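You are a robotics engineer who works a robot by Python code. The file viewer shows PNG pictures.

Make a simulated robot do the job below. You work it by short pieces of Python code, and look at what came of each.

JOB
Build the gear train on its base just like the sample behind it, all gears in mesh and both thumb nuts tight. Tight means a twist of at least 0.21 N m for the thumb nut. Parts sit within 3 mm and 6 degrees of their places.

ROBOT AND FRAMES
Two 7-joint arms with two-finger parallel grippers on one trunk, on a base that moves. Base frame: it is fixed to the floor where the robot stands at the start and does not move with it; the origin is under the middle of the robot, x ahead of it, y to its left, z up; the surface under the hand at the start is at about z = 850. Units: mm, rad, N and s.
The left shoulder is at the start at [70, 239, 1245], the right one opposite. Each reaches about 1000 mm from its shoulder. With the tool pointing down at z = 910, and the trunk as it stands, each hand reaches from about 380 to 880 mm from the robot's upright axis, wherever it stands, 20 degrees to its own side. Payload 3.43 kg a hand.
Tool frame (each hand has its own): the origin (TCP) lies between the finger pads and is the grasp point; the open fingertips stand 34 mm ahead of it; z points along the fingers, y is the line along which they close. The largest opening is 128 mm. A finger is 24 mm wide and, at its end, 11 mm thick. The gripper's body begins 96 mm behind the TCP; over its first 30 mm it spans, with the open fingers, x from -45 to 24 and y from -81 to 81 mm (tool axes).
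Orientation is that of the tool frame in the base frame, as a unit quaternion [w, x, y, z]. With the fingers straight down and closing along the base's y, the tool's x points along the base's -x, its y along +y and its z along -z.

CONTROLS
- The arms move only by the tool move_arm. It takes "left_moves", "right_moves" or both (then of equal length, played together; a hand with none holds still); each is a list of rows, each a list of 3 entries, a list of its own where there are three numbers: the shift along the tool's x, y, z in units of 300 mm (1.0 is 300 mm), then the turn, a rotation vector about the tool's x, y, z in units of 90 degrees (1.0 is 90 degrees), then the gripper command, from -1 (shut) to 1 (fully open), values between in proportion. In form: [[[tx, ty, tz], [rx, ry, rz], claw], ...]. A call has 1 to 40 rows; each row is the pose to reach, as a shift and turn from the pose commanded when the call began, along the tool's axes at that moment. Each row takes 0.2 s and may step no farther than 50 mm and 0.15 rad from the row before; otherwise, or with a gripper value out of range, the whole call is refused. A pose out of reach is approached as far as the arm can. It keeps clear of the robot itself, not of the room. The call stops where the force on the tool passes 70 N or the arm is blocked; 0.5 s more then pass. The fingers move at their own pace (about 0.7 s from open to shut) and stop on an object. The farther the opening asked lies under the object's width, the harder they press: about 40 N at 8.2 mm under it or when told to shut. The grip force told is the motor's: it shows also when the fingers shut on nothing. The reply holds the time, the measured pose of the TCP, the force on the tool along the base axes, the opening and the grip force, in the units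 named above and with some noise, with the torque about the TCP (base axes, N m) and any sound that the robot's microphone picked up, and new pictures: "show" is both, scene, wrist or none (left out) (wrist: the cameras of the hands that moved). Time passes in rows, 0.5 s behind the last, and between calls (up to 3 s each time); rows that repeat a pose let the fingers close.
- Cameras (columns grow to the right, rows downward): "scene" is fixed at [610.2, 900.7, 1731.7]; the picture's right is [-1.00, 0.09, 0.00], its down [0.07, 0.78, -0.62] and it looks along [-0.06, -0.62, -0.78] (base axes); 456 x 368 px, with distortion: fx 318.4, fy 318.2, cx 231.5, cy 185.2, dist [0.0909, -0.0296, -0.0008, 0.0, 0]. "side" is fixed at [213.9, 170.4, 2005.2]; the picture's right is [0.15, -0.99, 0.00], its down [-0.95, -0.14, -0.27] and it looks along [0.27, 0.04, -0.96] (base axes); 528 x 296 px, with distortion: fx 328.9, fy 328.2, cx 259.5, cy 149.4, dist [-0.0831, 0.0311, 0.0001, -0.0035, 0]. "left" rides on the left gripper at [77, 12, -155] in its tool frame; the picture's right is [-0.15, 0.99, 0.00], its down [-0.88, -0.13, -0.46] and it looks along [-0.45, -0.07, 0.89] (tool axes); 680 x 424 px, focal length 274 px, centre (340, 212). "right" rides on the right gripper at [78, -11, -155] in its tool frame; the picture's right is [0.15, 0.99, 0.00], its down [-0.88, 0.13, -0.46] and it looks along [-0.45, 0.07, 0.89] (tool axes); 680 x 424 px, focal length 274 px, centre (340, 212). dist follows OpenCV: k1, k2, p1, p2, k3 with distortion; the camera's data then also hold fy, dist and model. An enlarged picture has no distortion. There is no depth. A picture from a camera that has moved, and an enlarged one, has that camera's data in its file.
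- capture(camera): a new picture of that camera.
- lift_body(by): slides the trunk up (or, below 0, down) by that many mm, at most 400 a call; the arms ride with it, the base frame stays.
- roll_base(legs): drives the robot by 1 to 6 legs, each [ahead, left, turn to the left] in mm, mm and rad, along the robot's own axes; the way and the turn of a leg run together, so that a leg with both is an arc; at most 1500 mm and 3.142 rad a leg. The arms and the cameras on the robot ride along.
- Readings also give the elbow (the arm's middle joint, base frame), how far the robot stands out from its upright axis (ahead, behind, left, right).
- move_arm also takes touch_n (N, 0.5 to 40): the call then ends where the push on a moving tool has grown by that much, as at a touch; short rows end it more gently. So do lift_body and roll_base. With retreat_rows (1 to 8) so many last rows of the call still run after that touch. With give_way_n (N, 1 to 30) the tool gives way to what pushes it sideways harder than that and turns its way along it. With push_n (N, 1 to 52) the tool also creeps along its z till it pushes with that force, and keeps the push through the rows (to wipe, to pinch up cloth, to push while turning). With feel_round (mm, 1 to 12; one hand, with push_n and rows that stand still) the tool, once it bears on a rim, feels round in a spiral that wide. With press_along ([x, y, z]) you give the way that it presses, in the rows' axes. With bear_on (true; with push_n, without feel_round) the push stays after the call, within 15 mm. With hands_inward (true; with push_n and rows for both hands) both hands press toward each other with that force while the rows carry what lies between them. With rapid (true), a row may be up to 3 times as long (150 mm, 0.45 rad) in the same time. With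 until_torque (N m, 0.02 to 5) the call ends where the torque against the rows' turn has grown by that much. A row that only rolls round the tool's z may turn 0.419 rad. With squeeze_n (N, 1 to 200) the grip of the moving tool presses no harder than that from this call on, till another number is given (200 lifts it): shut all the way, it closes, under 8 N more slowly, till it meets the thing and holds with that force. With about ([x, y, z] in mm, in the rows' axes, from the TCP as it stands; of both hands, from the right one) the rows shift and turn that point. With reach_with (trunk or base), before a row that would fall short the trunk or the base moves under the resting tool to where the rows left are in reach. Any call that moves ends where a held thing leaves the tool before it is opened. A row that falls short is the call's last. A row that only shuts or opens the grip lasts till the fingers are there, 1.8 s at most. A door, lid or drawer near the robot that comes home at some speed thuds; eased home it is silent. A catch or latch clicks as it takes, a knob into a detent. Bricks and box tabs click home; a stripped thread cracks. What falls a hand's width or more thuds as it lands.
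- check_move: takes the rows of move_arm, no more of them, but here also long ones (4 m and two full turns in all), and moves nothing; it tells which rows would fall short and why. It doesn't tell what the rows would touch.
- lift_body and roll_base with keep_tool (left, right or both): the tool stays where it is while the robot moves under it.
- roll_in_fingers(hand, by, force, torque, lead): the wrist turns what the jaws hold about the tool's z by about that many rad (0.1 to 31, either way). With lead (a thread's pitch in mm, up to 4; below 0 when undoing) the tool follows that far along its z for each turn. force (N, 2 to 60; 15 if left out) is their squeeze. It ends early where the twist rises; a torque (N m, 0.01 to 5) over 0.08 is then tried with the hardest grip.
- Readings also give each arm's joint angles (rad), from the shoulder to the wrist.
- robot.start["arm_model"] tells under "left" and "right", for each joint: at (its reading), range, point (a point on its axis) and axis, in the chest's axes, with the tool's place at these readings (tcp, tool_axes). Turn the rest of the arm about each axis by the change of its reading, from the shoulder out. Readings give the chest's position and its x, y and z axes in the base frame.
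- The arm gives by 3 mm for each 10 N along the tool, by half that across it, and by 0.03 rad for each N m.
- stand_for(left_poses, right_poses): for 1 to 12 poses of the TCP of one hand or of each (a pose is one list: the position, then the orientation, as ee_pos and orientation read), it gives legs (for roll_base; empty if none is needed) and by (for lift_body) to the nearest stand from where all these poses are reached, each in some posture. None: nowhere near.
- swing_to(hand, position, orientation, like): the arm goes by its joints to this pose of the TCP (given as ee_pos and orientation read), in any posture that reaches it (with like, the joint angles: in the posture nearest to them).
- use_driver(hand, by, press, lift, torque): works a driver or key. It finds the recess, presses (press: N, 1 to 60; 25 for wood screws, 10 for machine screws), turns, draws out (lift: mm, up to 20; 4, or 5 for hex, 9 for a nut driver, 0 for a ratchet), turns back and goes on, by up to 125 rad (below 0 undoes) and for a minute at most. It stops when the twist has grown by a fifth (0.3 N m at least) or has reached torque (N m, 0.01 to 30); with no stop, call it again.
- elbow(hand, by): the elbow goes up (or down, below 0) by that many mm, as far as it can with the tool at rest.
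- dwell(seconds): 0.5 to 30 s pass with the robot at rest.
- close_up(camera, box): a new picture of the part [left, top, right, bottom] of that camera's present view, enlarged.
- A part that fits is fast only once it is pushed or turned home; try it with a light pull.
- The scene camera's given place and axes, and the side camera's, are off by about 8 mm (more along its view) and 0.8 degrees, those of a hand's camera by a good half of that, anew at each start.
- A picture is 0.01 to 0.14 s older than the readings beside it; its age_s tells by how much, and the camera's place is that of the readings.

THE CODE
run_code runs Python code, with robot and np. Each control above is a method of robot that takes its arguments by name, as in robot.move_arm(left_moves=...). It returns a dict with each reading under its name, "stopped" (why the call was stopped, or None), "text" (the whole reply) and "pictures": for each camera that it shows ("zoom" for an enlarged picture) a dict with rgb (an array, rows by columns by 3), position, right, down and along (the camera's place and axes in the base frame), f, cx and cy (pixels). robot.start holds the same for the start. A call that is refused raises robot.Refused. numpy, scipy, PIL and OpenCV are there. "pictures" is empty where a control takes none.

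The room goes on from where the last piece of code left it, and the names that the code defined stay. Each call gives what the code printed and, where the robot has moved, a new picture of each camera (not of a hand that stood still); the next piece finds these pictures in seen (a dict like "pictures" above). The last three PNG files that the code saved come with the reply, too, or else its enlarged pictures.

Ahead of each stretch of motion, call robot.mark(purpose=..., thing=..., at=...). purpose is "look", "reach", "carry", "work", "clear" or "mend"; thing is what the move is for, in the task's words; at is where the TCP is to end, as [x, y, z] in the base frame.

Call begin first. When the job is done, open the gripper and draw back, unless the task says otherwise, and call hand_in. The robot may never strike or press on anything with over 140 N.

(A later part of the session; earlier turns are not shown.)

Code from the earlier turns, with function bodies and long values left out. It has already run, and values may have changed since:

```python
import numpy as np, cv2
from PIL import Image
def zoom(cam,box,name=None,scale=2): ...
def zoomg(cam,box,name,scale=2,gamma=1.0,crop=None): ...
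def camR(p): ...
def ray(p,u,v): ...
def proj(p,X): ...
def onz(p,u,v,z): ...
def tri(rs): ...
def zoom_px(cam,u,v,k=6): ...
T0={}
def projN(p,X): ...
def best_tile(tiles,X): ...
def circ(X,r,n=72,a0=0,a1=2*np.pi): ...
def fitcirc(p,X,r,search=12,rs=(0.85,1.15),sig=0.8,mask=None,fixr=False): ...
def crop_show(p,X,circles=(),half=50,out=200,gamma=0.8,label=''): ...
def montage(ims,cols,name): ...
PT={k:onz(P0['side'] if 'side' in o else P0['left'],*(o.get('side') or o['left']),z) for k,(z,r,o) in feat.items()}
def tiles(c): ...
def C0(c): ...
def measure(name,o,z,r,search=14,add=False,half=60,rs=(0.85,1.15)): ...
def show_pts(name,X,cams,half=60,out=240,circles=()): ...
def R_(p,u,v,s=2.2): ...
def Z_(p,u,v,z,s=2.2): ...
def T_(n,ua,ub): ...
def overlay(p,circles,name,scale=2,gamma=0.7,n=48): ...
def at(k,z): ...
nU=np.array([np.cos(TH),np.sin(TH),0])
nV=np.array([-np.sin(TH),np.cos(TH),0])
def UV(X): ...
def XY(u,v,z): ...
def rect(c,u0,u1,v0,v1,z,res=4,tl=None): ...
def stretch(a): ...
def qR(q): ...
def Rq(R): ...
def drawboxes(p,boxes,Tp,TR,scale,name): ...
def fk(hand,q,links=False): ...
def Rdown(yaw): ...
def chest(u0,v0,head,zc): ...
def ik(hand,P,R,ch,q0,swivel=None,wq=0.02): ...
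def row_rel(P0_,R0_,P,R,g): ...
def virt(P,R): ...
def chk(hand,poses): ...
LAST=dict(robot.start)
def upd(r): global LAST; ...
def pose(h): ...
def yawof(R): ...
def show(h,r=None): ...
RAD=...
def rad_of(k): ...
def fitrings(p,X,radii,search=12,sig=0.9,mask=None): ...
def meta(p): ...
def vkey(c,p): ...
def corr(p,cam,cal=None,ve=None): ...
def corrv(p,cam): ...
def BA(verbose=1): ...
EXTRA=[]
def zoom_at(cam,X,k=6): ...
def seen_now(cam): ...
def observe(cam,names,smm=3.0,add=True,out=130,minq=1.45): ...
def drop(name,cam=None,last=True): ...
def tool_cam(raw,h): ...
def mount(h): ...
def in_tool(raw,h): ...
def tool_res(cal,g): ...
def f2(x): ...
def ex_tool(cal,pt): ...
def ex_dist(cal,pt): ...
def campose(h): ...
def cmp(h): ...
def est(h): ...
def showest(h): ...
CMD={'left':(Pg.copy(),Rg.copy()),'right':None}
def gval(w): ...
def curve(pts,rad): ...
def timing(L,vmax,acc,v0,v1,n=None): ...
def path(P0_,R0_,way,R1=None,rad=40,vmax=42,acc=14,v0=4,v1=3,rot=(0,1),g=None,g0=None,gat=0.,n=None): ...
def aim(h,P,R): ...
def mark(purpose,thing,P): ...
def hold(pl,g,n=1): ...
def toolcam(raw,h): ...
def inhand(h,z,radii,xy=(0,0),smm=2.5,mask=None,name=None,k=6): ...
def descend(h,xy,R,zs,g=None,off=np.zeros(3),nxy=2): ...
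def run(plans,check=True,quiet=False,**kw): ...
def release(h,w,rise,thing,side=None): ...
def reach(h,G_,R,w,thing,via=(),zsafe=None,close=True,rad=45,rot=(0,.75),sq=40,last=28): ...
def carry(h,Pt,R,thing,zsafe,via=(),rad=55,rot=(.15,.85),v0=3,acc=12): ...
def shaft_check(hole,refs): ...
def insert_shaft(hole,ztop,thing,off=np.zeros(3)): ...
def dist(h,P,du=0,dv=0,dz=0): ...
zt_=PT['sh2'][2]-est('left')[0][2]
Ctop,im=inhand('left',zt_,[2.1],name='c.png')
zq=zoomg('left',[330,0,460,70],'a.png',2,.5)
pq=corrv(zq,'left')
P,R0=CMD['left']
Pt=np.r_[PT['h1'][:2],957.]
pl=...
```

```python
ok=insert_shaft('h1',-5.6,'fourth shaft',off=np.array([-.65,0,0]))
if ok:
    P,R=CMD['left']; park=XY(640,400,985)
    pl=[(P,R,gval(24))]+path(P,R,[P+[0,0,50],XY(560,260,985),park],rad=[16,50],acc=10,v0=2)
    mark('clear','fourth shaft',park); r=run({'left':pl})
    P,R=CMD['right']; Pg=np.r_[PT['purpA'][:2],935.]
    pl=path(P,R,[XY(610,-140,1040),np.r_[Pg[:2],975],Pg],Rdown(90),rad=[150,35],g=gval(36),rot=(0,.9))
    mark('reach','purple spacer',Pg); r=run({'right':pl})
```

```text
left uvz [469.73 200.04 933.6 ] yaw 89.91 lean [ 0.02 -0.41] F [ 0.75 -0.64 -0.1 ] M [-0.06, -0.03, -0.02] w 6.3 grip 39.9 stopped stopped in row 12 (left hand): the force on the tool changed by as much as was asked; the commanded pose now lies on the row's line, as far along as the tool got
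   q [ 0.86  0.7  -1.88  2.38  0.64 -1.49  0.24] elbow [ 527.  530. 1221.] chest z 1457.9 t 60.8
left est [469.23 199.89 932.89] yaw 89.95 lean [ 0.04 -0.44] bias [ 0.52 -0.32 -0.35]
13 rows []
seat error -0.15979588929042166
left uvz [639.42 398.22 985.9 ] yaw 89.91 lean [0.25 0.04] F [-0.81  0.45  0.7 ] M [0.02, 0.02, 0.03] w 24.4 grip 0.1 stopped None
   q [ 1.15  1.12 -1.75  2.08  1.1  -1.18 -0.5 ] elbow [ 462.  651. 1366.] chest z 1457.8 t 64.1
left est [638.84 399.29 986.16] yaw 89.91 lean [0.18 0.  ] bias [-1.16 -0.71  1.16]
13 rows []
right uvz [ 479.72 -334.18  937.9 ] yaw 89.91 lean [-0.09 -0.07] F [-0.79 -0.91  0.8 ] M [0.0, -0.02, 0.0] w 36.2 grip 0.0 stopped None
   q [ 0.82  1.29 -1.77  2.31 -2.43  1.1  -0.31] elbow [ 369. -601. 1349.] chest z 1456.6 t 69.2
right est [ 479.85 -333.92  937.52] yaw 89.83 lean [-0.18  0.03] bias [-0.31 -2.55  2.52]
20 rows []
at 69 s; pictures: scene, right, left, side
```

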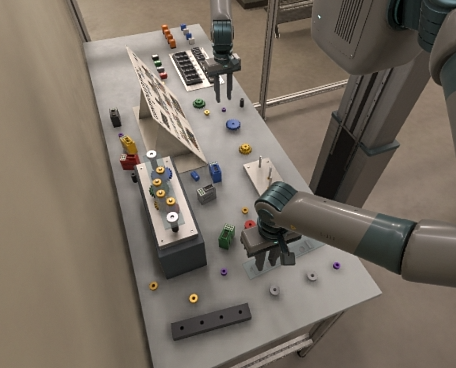

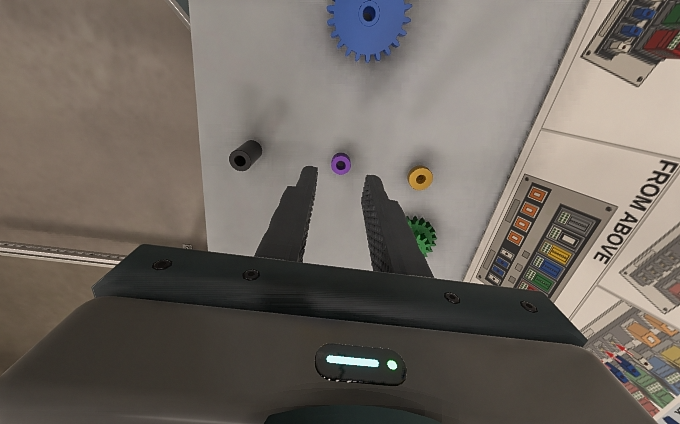

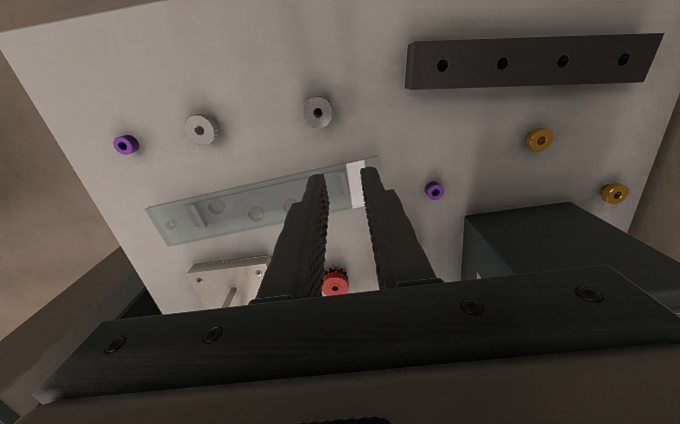

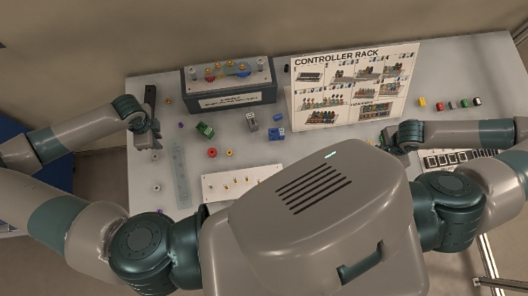

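```python
IM=observe('right',['purpA','bushA','tubeA','blue'],smm=3,out=160)
IM+=observe('left',['purpB','purpC','nutA','nutB','bushC','bushD','red'],smm=3,out=160)
montage(IM,6,'a.png'); BA(); showest('right'); showest('left')
for k in ['purpA','purpB','h1','h2','h3','h4','yellow','blue','green','red','tubeA','bushA','studL','studR']: print(k,UV(PT[k]))
z=zoom_at('side',PT['h2']+[0,0,30]); p=corr(z,'side')
overlay(p,[(PT[k]+[0,0,57.3],2.5,(255,0,0)) for k in('h1','h2','h3','h4')],'b.png',2,n=12)
```

```text
scene [-8.21  0.83 -8.59 -8.58  3.72  3.59] +- [0.7 0.9 0.7 0.9 1.  1.1]
side [12.27 -5.06  8.9  -5.13 -2.8  10.9 ] +- [1.7 1.2 0.6 1.3 1.9 1.2]
left [ 2.59 -1.27  1.97 -2.98  2.13  7.9 ] +- [0.9 0.6 0.5 0.2 0.5 1. ]
right [ 5.35  5.14 -1.83 -1.02  5.34 -9.63] +- [1.1 0.9 0.7 0.2 0.5 1.1]
side  26 med 0.25 []
right [-1.31 -0.11  1.78 -0.68  0.01 -0.62] 16 med 0.23 []
left [-2.03  0.66 -0.88  0.27 -0.1  -0.53] 21 med 0.27 []
scene  31 med 0.40 []
right [ 1.11 -0.   -0.36 -0.15 -0.2   0.3 ] 15 med 0.51 []
left [-0.   -0.51  1.78  0.46  0.03  0.09] 21 med 0.31 []
left [ 1.03 -0.33 -0.43  0.3  -0.04 -0.52] 6 med 0.39 []
left [ 0.11  0.25  0.11 -0.82 -0.23 -0.21] 4 med 0.31 []
left [-0.17 -0.3   0.27  0.43 -0.01 -0.17] 4 med 0.15 []
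left [ 0.67 -0.98 -0.26  0.68  0.96 -0.2 ] 3 med 0.34 []
left [ 0.45  0.31  0.16 -0.31  0.75 -0.2 ] 3 med 0.18 []
left [ 0.23  0.29  0.45  0.02  0.   -0.05] 2 med 0.20 []
left [ 0.25 -0.39 -0.63  0.21  0.16  0.16] 3 med 0.36 []
left [-0.3  -0.19 -0.91 -0.29  0.06  0.09] 2 med 0.26 []
left [-0.56 -0.83 -0.74 -0.02 -0.53  0.33] 3 med 0.30 []
right [-0.13  0.29  0.53  0.19 -0.36  0.24] 4 med 0.18 []
left [ 0.51 -0.31  0.06 -0.36 -0.55  1.32] 7 med 0.40 []
pt sd [0.23 0.24 1.13]
right est [ 479.92 -334.32  937.76] yaw 89.86 lean [-0.19  0.03] bias [-0.24 -2.96  2.76]
left est [639.41 398.05 985.72] yaw 89.91 lean [0.17 0.08] bias [-0.59 -1.95  0.72]
purpA [ 480.17 -331.12  861.67]
purpB [732.36 340.74 861.7 ]
h1 [469.8  198.29 870.17]
h2 [487.4  165.17 870.16]
h3 [487.38 125.17 870.16]
h4 [469.4   86.66 870.16]
yellow [486.87 -83.15 873.72]
blue [ 482.71 -217.77  873.71]
green [ 566.19 -403.02  873.72]
red [605.41 234.68 873.18]
tubeA [ 397.52 -331.61  887.02]
bushA [ 555.04 -332.16  865.12]
studL [478.66 250.52 926.01]
studR [478.55  27.45 926.  ]
at 69 s; pictures: a.png, b.png
```

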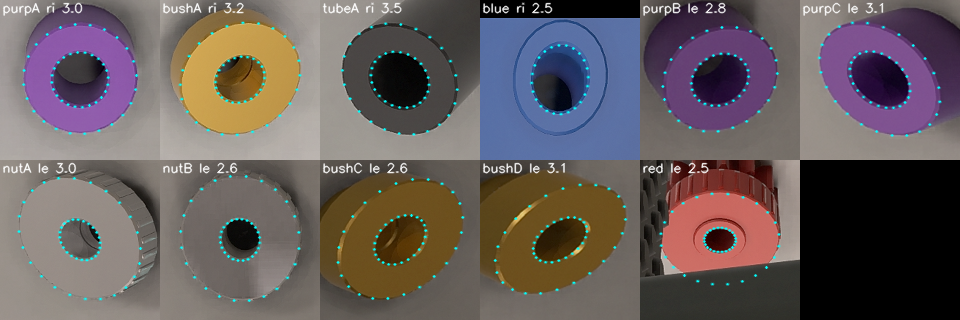

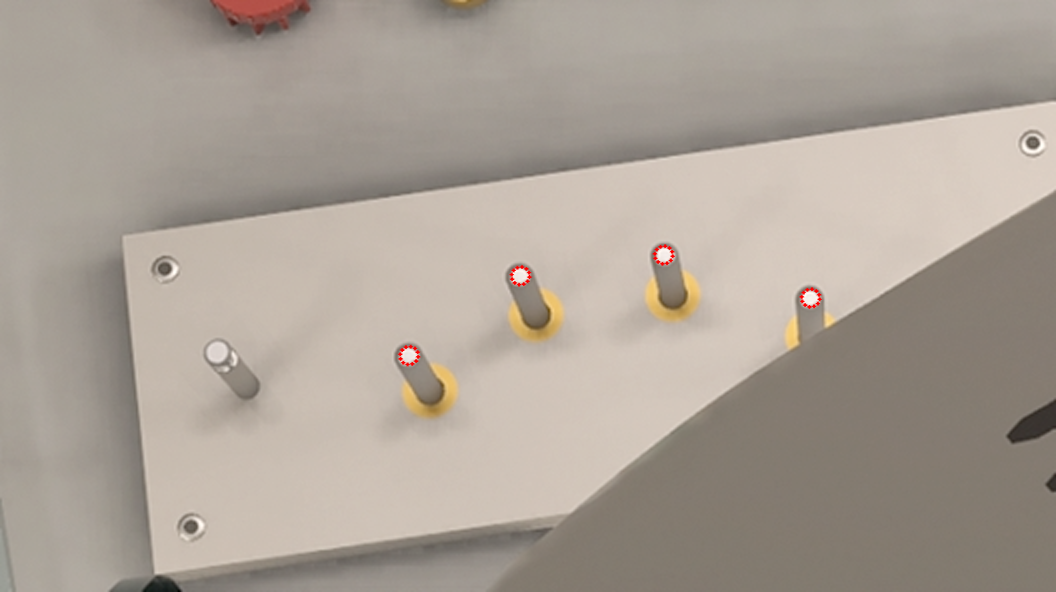

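```python
def sync(h):
    CMD[h]=(est(h)[0],CMD[h][1])
sync('right');sync('left')
def grasp_from_hover(h,G_,R,thing,sq=25,w=None):
    Pe,Re=est(h); d=Pe[2]-G_[2]
    zs=Pe[2]-timing(d,20,6,3,1.5)
    pl=descend(h,G_,R,list(zs),g=None if w is None else gval(w),nxy=min(3,len(zs)-1))
    pl=hold(hold(pl,pl[-1][2]),-1)
    mark('reach',thing,G_); return run({h:pl},squeeze_n=sq)
r=grasp_from_hover('right',np.r_[PT['purpA'][:2],886.6],Rdown(90),'purple spacer')
IM=observe('right',['bushA','tubeA'],smm=3,out=400); BA(0); showest('right')
zt_=PT['purpA'][2]-est('right')[0][2]; Ctop,im=inhand('right',zt_,[4.45]); print(Ctop); montage(IM+[im],3,'a.png')
```

```text
right uvz [ 480.63 -330.8   887.  ] yaw 90.23 lean [-0.07  0.09] F [-0.21 -0.35  0.4 ] M [-0.01, 0.0, 0.0] w 0.0 grip 10.2 stopped None
   q [ 0.78  1.2  -1.82  2.19 -2.5   1.02 -0.28] elbow [ 386. -588. 1320.] chest z 1456.1 t 72.1
right est [ 482.03 -330.27  885.7 ] yaw 90.16 lean [-0.18 -0.03] bias [ 1.86  0.85 -0.9 ]
8 rows []
right est [ 480.99 -330.6   885.8 ] yaw 90.14 lean [-0.2  -0.04] bias [ 0.82  0.51 -0.8 ]
[ -1.83  -2.79 -24.21]
at 72 s; pictures: scene, right, side, a.png
```

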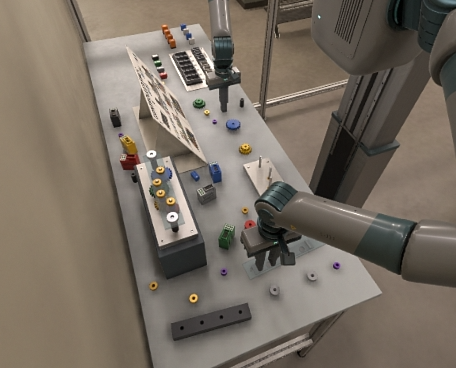

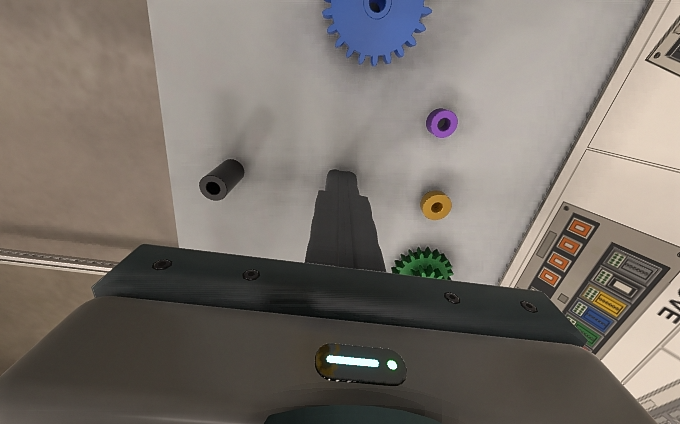

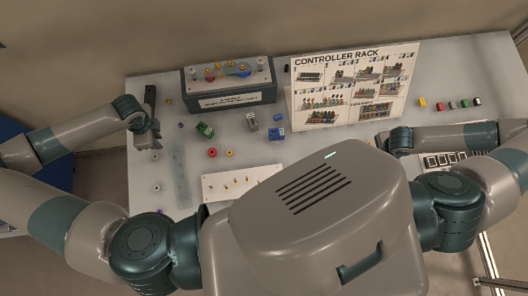

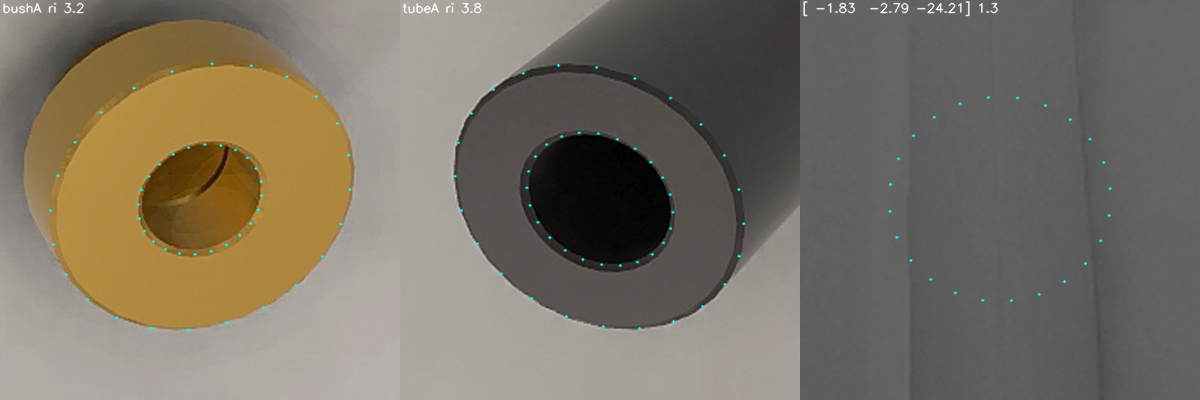

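```python
print(r['text'])
praw=seen_now('right'); X=onz(corrv(praw,'right'),444,123,PT['purpA'][2]); print(UV(X))
def locate(name,X,cams,radii=None,smm=4,out=300):
    rs=[];ims=[];Cs=[]
    for c in cams:
        raw=zoom_at(c,X); p=corrv(raw,c); ppm=p['f']/((X-p['position'])@p['along']); rr=radii or rad_of(name)
        px,s,s0=fitrings(p,X,rr,search=int(min(30,max(3,smm*ppm)))); C=onz(p,*px,X[2]); rs.append(ray(p,*px)); Cs.append(C)
        print('  ',name,c,UV(C),'q %.1f'%(s/s0)); ims.append(crop_show(p,C,[(C,r) for r in rr],half=max(14,rr[0]*1.7)*ppm,out=out,label=f'{name} {c}'))
    if len(rs)>1: T,e=tri(rs); print('  tri',UV(T),e)
    return Cs,ims
Cs,IM=locate('purpA',X,['right','scene'])
_,im=locate('blue',PT['blue'],['scene']);IM+=im; print(UV(PT['blue']))
montage(IM,3,'a.png')
zq=zoomg('right',[290,150,404,225],'b.png',2,.5)
zq=zoomg('scene',[190,75,266,136],'c.png',2.4,.6)
```

```text
time: 72.1
left_ee_pos: [499.6, 564.3, 985.8]
left_orientation: [0.001, 0.598, 0.801, 0.002]
left_contact_force: [0.0, -0.2, -0.1]
left_mean force: [-0.01, 0.08, -0.19]
left_moment: [-0.01, 0.02, -0.01]
left_gripper_width: 24.4
left_finger_force: 0.1
left_joint angles: [1.148, 1.126, -1.751, 2.075, 1.107, -1.183, -0.508]
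left_elbow: [257.5, 754.0, 1362.5]
right_ee_pos: [555.1, -179.7, 887.0]
right_orientation: [-0.001, 0.596, 0.803, 0.0]
right_contact_force: [-0.1, -0.4, 0.4]
right_mean force: [-0.17, 0.08, -0.13]
right_moment: [-0.01, 0.0, 0.0]
right_gripper_width: 0.0
right_finger_force: 10.2
right_joint angles: [0.777, 1.204, -1.822, 2.189, -2.498, 1.025, -0.276]
right_elbow: [537.6, -453.7, 1320.1]
right joints allow a turn about the tool's z of: [3.491, -2.967]
trunk travel left (down, up): [-938.0, 2.0]
robot x, y, heading: [176.7, 93.1, 0.284]
stands out: [507.0, 299.0, 689.0, 705.0]
chest position: [178.8, 94.6, 1456.1]
chest axes: [[0.9596, 0.2813, -0.0026], [-0.2813, 0.9596, 0.0], [0.0025, 0.0007, 1.0]]
[ 542.09 -272.02  861.59]
   purpA right [ 542.43 -273.    861.59] q 3.0
   purpA scene [ 542.42 -273.08  861.59] q 1.7
  tri [ 542.43 -273.01  861.64] [0.01, 0.01]
   blue scene [ 482.93 -217.82  873.61] q 2.6
[ 483.09 -217.74  873.61]
at 72 s; pictures: a.png, b.png, c.png
```

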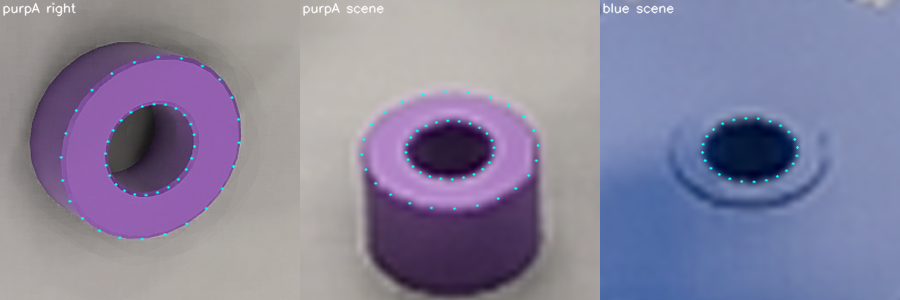

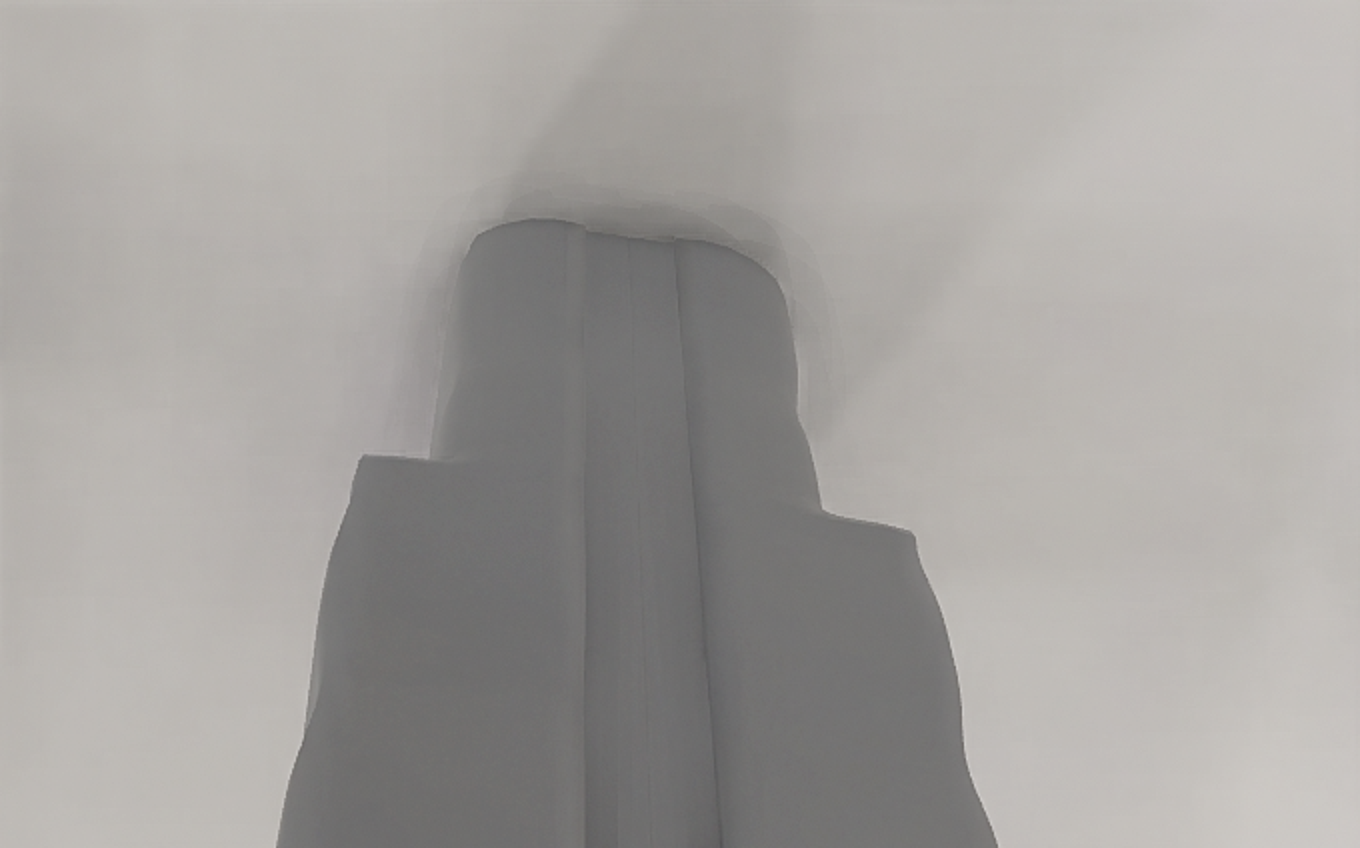

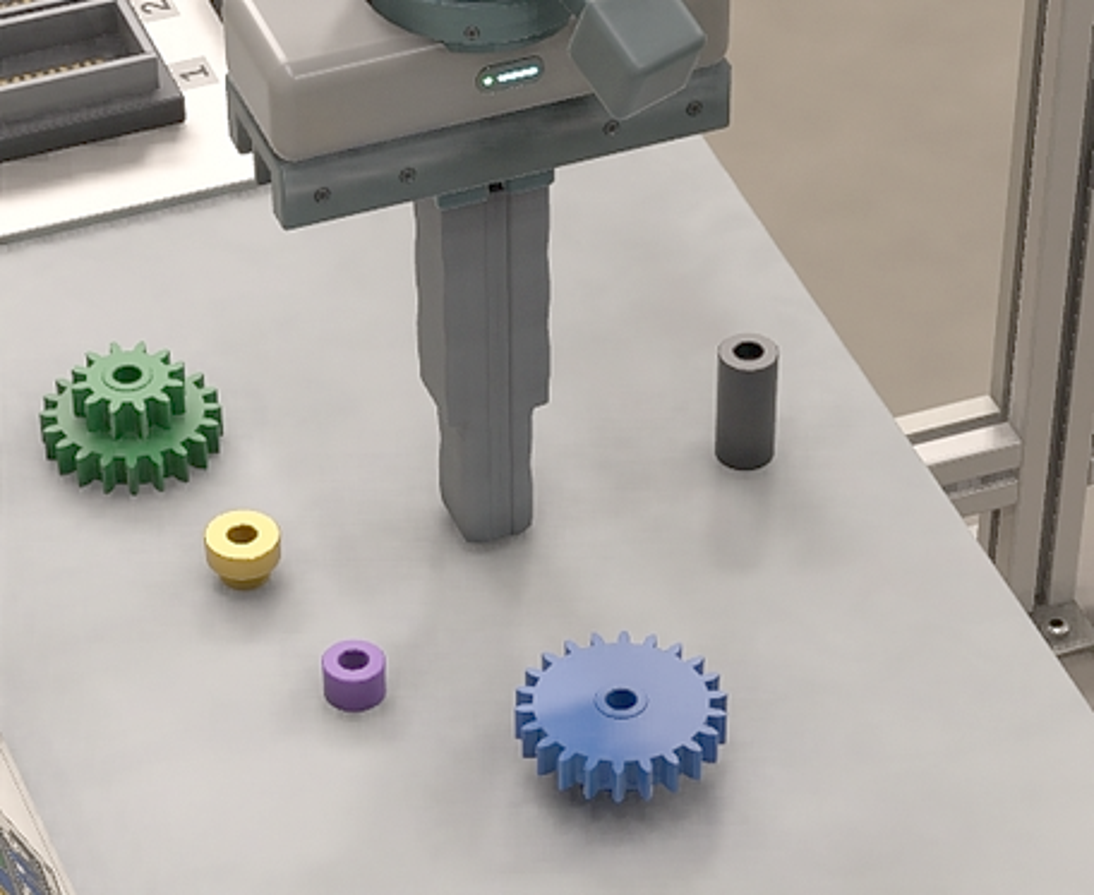

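```python
PT['purpA2']=Cs[0].copy()
sync('right')
P,R=CMD['right']; G_=np.r_[PT['purpA2'][:2],886.0]
pl=path(P,R,[P+[0,0,32],np.r_[G_[:2],918],G_],R,rad=[16,14],g=gval(30),gat=.12,acc=8,v0=2,v1=1.5)
mark('mend','purple spacer',G_); r=run({'right':pl})
IM=observe('right',['bushA','blue'],smm=3,out=400); BA(0); showest('right')
zt_=PT['purpA'][2]-est('right')[0][2]; Ctop,im=inhand('right',zt_,[4.45,8.9]); print(Ctop); montage(IM+[im],3,'a.png')
zq=zoomg('right',[284,140,398,215],'b.png',2,.5)
z=zoom_at('scene',G_-[0,0,20]); Image.fromarray(z['rgb']).resize((912,746),Image.BICUBIC).save('c.png')
```

```text
right uvz [ 541.09 -271.5   885.8 ] yaw 90.07 lean [-0.16  0.02] F [ 0.73 -0.01  1.  ] M [-0.01, -0.06, -0.03] w 29.6 grip 0.0 stopped None
   q [ 0.84  1.03 -1.77  2.12 -2.39  1.13 -0.26] elbow [ 444. -550. 1291.] chest z 1457.0 t 74.1
right est [ 541.35 -271.93  886.75] yaw 90.15 lean [-0.23 -0.07] bias [-1.09  1.08  0.75]
8 rows []
right est [ 541.22 -272.38  886.43] yaw 90.15 lean [-0.24 -0.06] bias [-1.22  0.63  0.43]
[ -0.63  -1.4  -24.92]
at 74 s; pictures: scene, right, side, a.png, b.png, c.png
```

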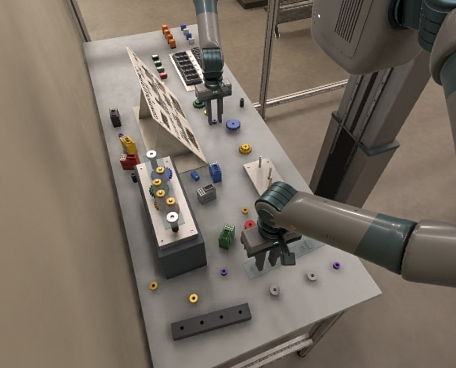

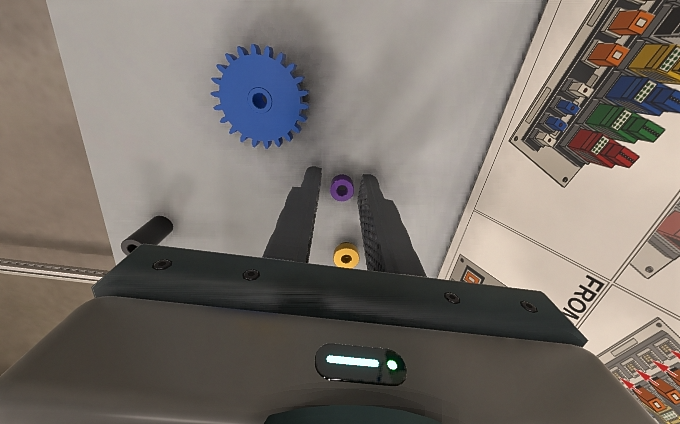

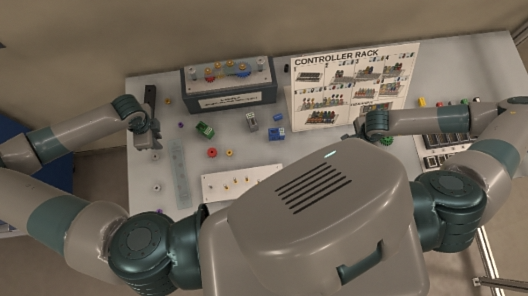

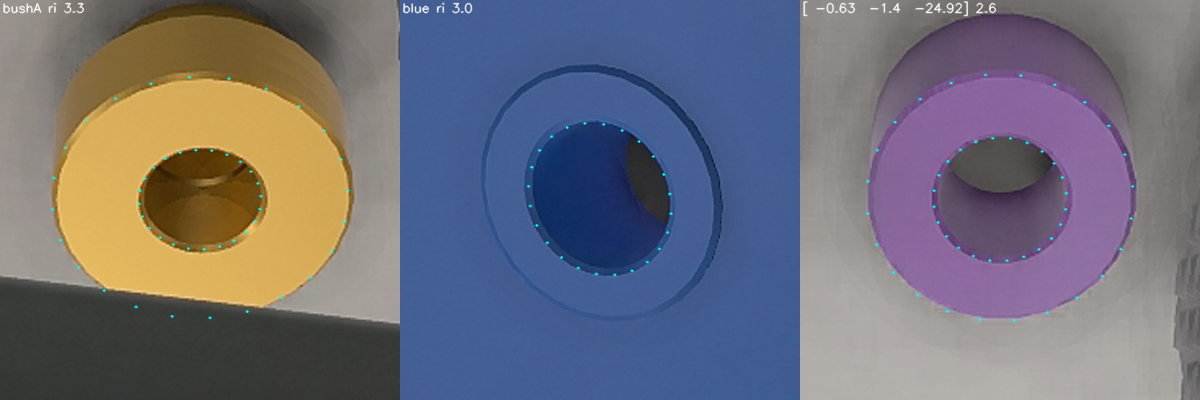

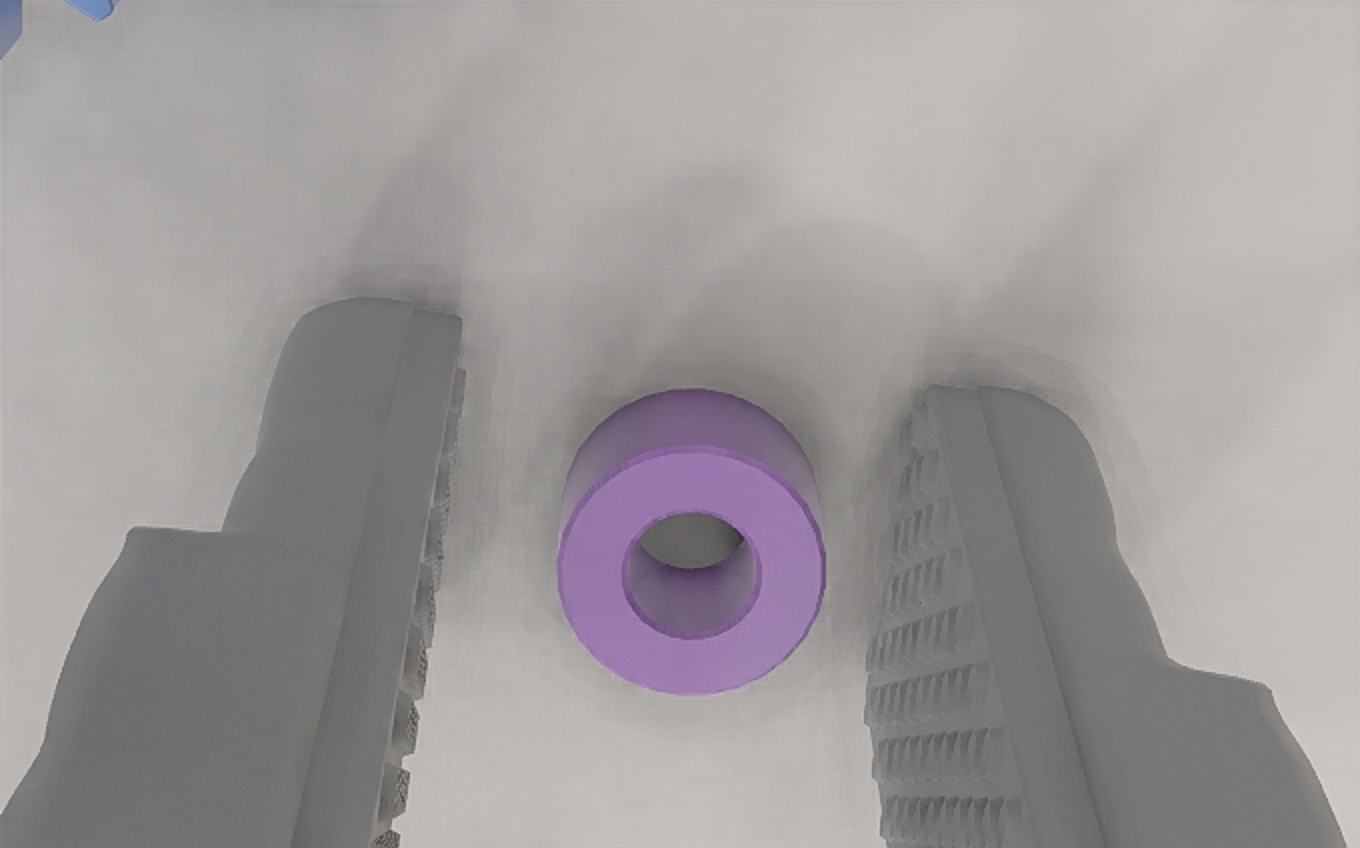

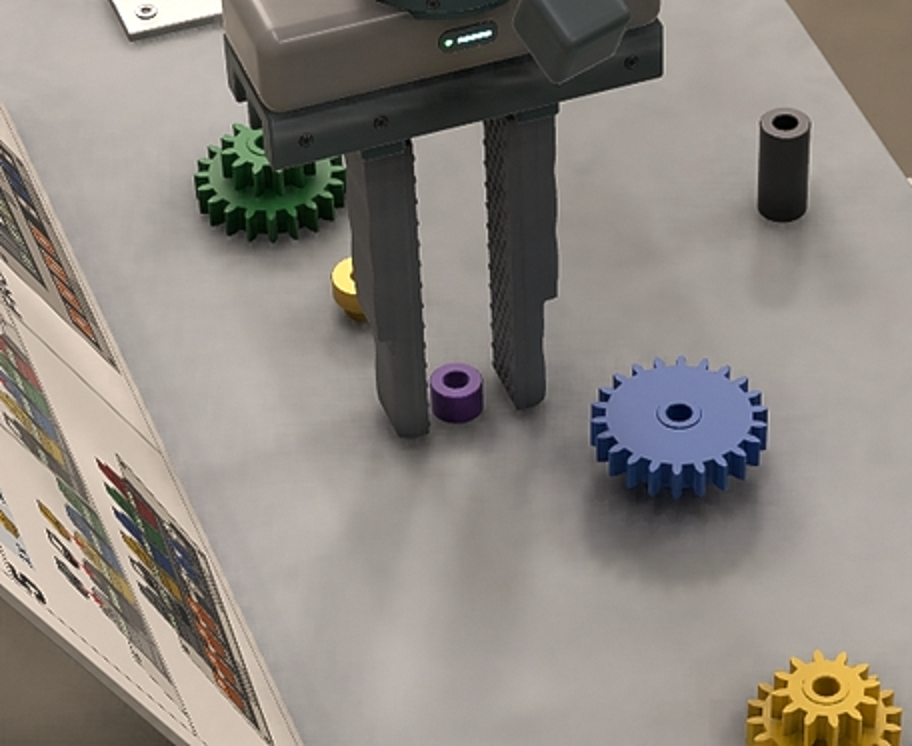

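```python
h='right'; Pe,Re=est(h)
Pc,Rc=aim(h,np.r_[PT['purpA2'][:2],885.6],Rdown(90))
pl=[(Pc,Rc,None),(Pc,Rc,gval(22)),(Pc,Rc,gval(14.5))]
mark('mend','purple spacer',Pc); r=run({h:pl},squeeze_n=7)
zt_=PT['purpA'][2]-885.6; Ctop,im=inhand('right',zt_,[4.45,8.9],name='a.png'); print(Ctop)
zq=zoomg('right',[284,140,398,215],'b.png',2,.5)
```

```text
right uvz [ 542.09 -274.09  886.5 ] yaw 90.07 lean [0.25 0.05] F [0.22 0.04 0.  ] M [-0.06, 0.01, 0.0] w 17.2 grip 8.7 stopped None
   q [ 0.84  1.03 -1.77  2.12 -2.4   1.12 -0.26] elbow [ 444. -554. 1289.] chest z 1457.0 t 75.7
right est [ 543.37 -272.38  885.21] yaw 90.07 lean [0.23 0.1 ] bias [-0.28  1.25  0.05]
3 rows []
[  0.53   0.16 -24.09]
at 76 s; pictures: scene, right, side, a.png, b.png
```

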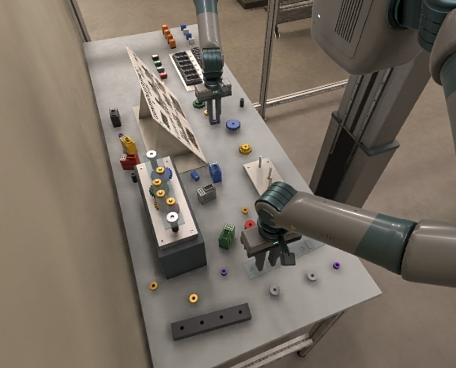

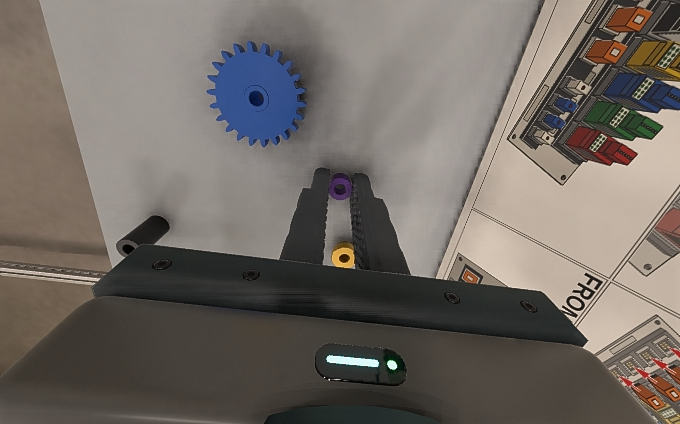

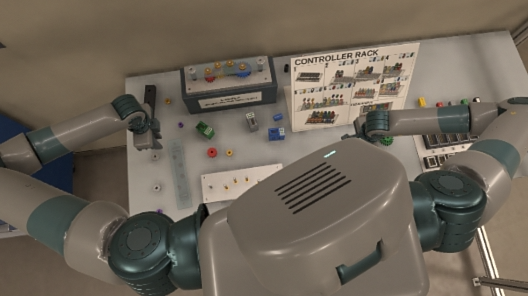

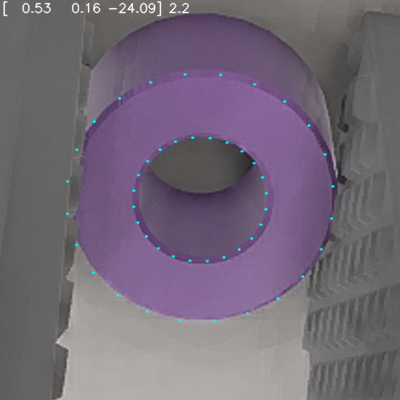

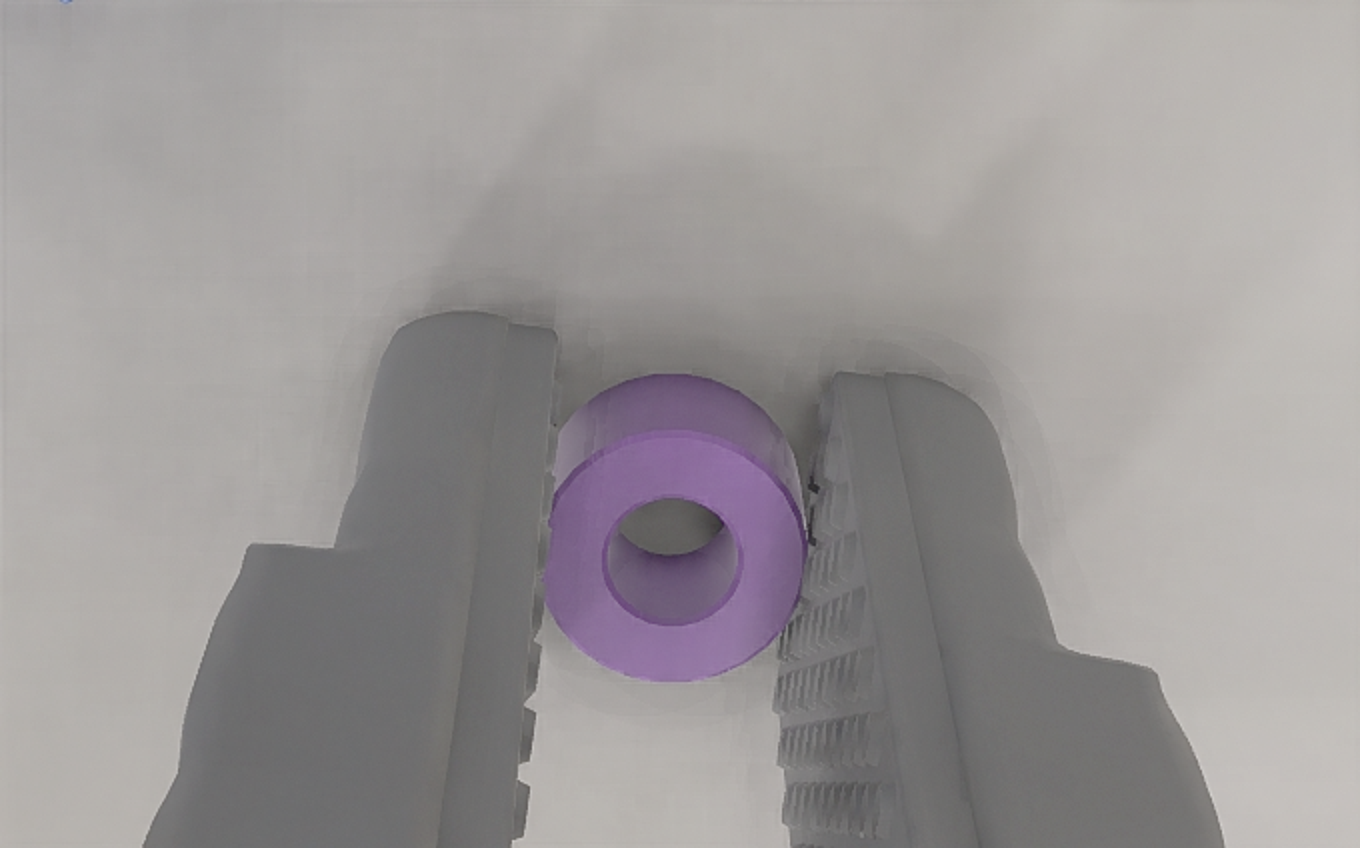

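```python
IM=observe('right',['bushA','blue'],smm=3,out=160); BA(0); showest('right')
zin=PT['purpA'][2]-est('right')[0][2]; Ctop,im=inhand('right',zin,[4.45,8.9]); print(Ctop)
RAD['t']=[2.1]; RAD['ring']=[8.0]
for i in range(1,5): PT[f't{i}']=PT[f'h{i}']+[0,0,57.3]
RAD['h']=[8.0]
sync('right')
r=carry('right',np.r_[PT['h3'][:2],970.],Rdown(90),'purple spacer',988,rad=[70,18])
IM=observe('right',['h1','h2','h3','t1','t2','studL','bushB','red'],smm=3,out=160)
IM+=observe('side',['t1','t2'],smm=1.5,out=160,minq=1.2)+observe('scene',['t1','t2'],smm=1.5,out=160,minq=1.2)
montage(IM,6,'a.png')
```

```text
right est [ 542.95 -273.25  885.56] yaw 90.11 lean [0.22 0.09] bias [-0.7   0.38  0.39]
[  0.5    0.17 -24.05]
right uvz [485.41 124.2  969.2 ] yaw 90.07 lean [0.25 0.05] F [ 0.32  0.01 -0.6 ] M [-0.01, 0.01, -0.04] w 17.2 grip 9.0 stopped None
   q [ 0.91  0.06 -1.76  2.04 -2.27  1.69  0.42] elbow [ 599. -196. 1190.] chest z 1457.8 t 79.9
right est [487.37 126.63 968.65] yaw 90.10 lean [0.26 0.07] bias [-0.36  1.44 -1.35]
15 rows []
at 80 s; pictures: scene, right, side, a.png
```

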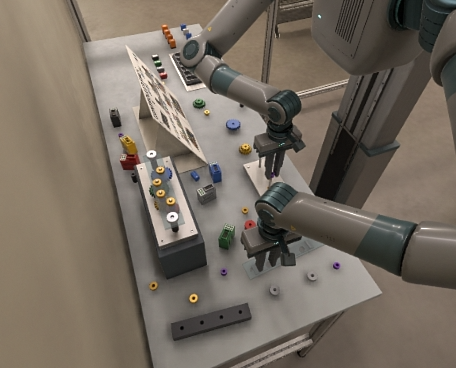

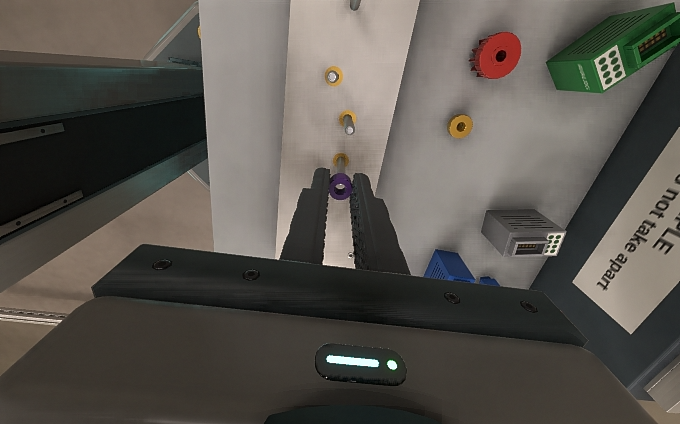

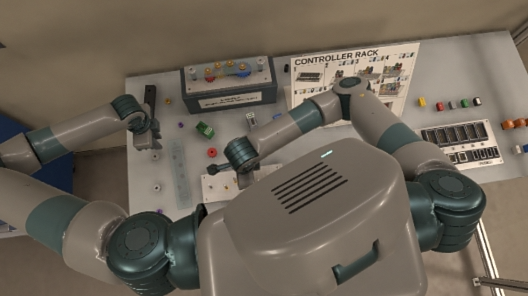

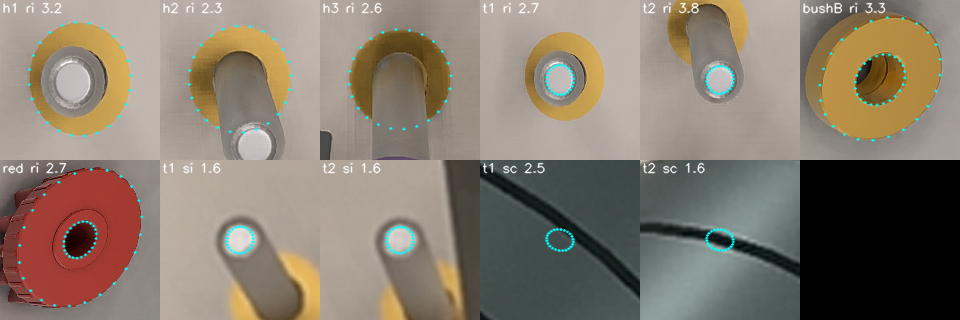

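```python
drop('t1','scene');drop('t2','scene')
def ex_t(cal,pt): return np.concatenate([(pt[f't{i}']-pt[f'h{i}']-[0,0,57.3])/[.4,.4,.4] for i in range(1,5) if f't{i}' in pt])
EXTRA[:]=[ex_tool,ex_dist,ex_t]
BA(0); showest('right')
for k in('t1','t2','h1','h2','h3'): print(k,UV(PT[k]))
def align_view(h,target,circles,name='b.png',px=(342,182),sc=4,half=(120,120)):
    raw=zoom_px(h,*px); p=toolcam(raw,h); Pe,Re=est(h); T=(Re.T@(target-Pe))*[1,-1,-1]; print('target in tool',T)
    x0,y0=340-half[0],212-half[1]
    im=cv2.resize((255*(raw['rgb'][y0:y0+2*half[1],x0:x0+2*half[0]]/255.)**.65).astype(np.uint8),None,fx=sc,fy=sc,interpolation=cv2.INTER_CUBIC)
    for C,r_,col in [(T,2.1,(255,0,0)),(T+[0,0,-3],4,(255,255,0)),(T+[0,0,-20],4,(255,255,0))]+[(C,r_,(0,255,255)) for C,r_ in circles]:
        for q in (projN(p,circ(C,r_,36))-[x0,y0])*sc: cv2.circle(im,(int(q[0]),int(q[1])),2,col,-1)
    Image.fromarray(im).save(name)
Ctop,im=inhand('right',zin,[4.45,8.9]); print(Ctop)
align_view('right',PT['t3'],[(Ctop,4.45),(Ctop,9),(Ctop-[0,0,12],9),(Ctop-[0,0,12],4.3)])
```

```text
right est [486.7  124.71 968.88] yaw 90.10 lean [ 0.23 -0.01] bias [-1.04 -0.48 -1.12]
t1 [470.22 198.51 926.84]
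t2 [487.89 165.51 926.8 ]
h1 [470.26 198.34 869.58]
h2 [487.86 165.23 869.57]
h3 [487.84 125.23 869.57]
[  0.39   0.22 -24.05]
target in tool [  0.48  -0.87 -41.66]
at 80 s; pictures: b.png
```

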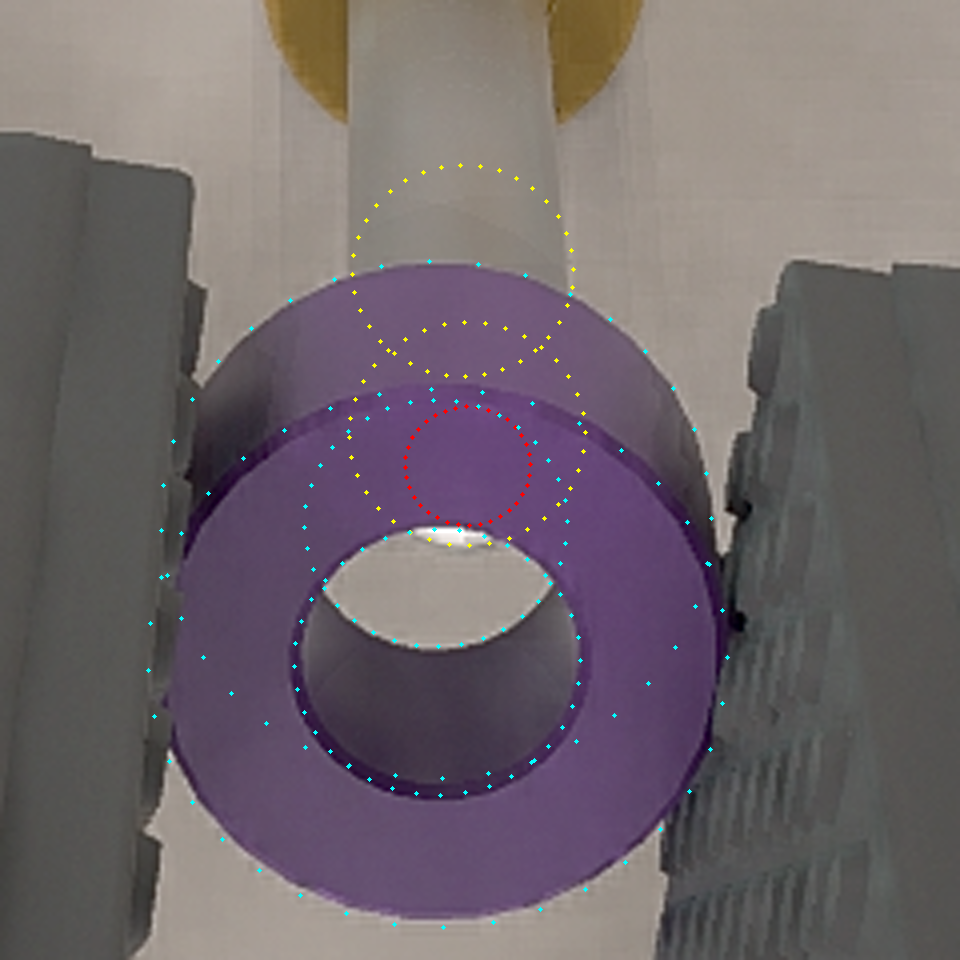

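```python
def slide_on(h,xy,R,C,zbot,zseat,thing,touch=4,R0=None,ztop=None,over=3.):
    """C: held part's axis in (tool x,-tool y); zbot: its underside from the TCP; zseat: where the underside is to rest"""
    z0=est(h)[0][2]; ze=zseat-zbot; zt=(ztop or PT['h2'][2]+57.3)-zbot
    zs=[z0-(z0-zt)*.25,z0-(z0-zt)*.6,zt,zt-2.5]; z=zt-2.5
    while z-ze>8: z-=5; zs.append(z)
    zs+=[ze+2,ze+.5]+list(np.arange(ze-.7,ze-over-.1,-1.15))
    pl=descend(h,xy,R,zs,off=np.array([C[0],-C[1],0]))
    mark('carry',thing,np.r_[xy[:2],ze]); r=run({h:pl},touch_n=touch)
    z=(LAST[h+'_ee_pos'][2]+campose(h)[0][2])/2; print('seat error %.1f'%(z-ze)); return z-ze
ZB=PT['h2'][2]
e=slide_on('right',PT['h3']-.15*nU,Rdown(90),Ctop,zin-12,ZB,'purple spacer')
```

```text
right uvz [489.07 123.53 904.8 ] yaw 90.07 lean [-0.39  0.14] F [-1.46 -0.71 -0.6 ] M [-0.06, 0.05, 0.0] w 17.2 grip 8.4 stopped stopped in row 19 (right hand): the force on the tool changed by as much as was asked; the commanded pose now lies on the row's line, as far along as the tool got
   q [ 0.84  0.08 -1.82  1.9  -2.35  1.56  0.35] elbow [ 580. -204. 1167.] chest z 1457.7 t 84.4
right est [489.08 125.42 905.66] yaw 90.14 lean [-0.41  0.12] bias [0.13 0.1  0.43]
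19 rows []
seat error -0.4
at 85 s; pictures: scene, right, side
```

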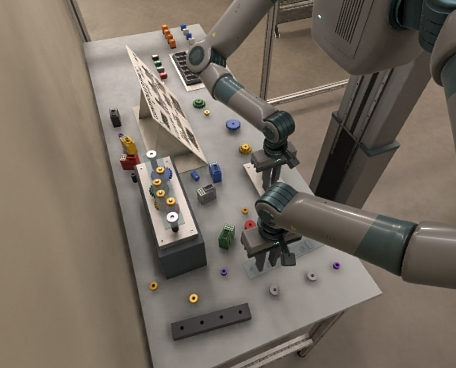

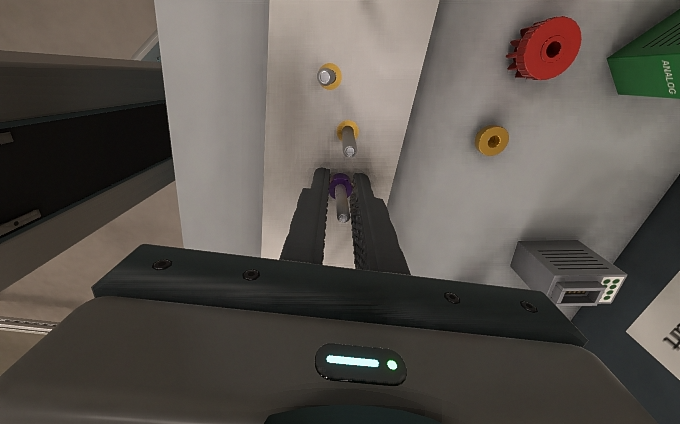

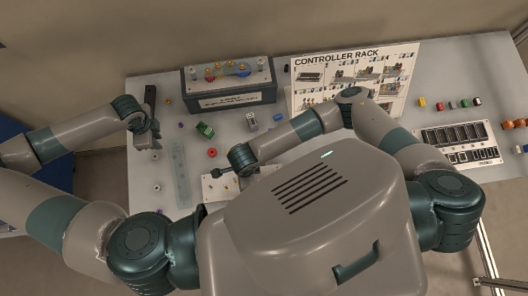

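```python
def aim(h,P,R):
    Pe,Re=est(h); return CMD[h][0]+(P-Pe),R
print([np.degrees([CMD[h][1][:,2]@nU,CMD[h][1][:,2]@nV]) for h in CMD])
def rect_at(p,C,half,res=10,gamma=.8):
    """top view about C: +u up, +v left"""
    a=(np.arange(int(2*half*res))+.5)/res-half; vv,uu=np.meshgrid(-a,-a)
    X=C+uu[...,None]*nU+vv[...,None]*nV; q=projN(p,X.reshape(-1,3)).reshape(uu.shape+(2,))
    return cv2.remap((255*(p['rgb']/255.)**gamma).astype(np.uint8),(q[...,0]-.5).astype(np.float32),(q[...,1]-.5).astype(np.float32),cv2.INTER_CUBIC)
def t0(c,X): return best_tile([corrv(p,c) for p in T0[c]],X)
ims=[rect_at(t0('right',PT[k]),PT[k]-[0,0,dz],33,res=6) for k,dz in[('yellow',1),('yellow',13),('blue',1),('green',1),('green',13),('red',13)]]
montage(ims,3,'a.png')
```

```text
[array([0.1 , 0.08]), array([-0.23,  0.01])]
at 85 s; pictures: a.png
```

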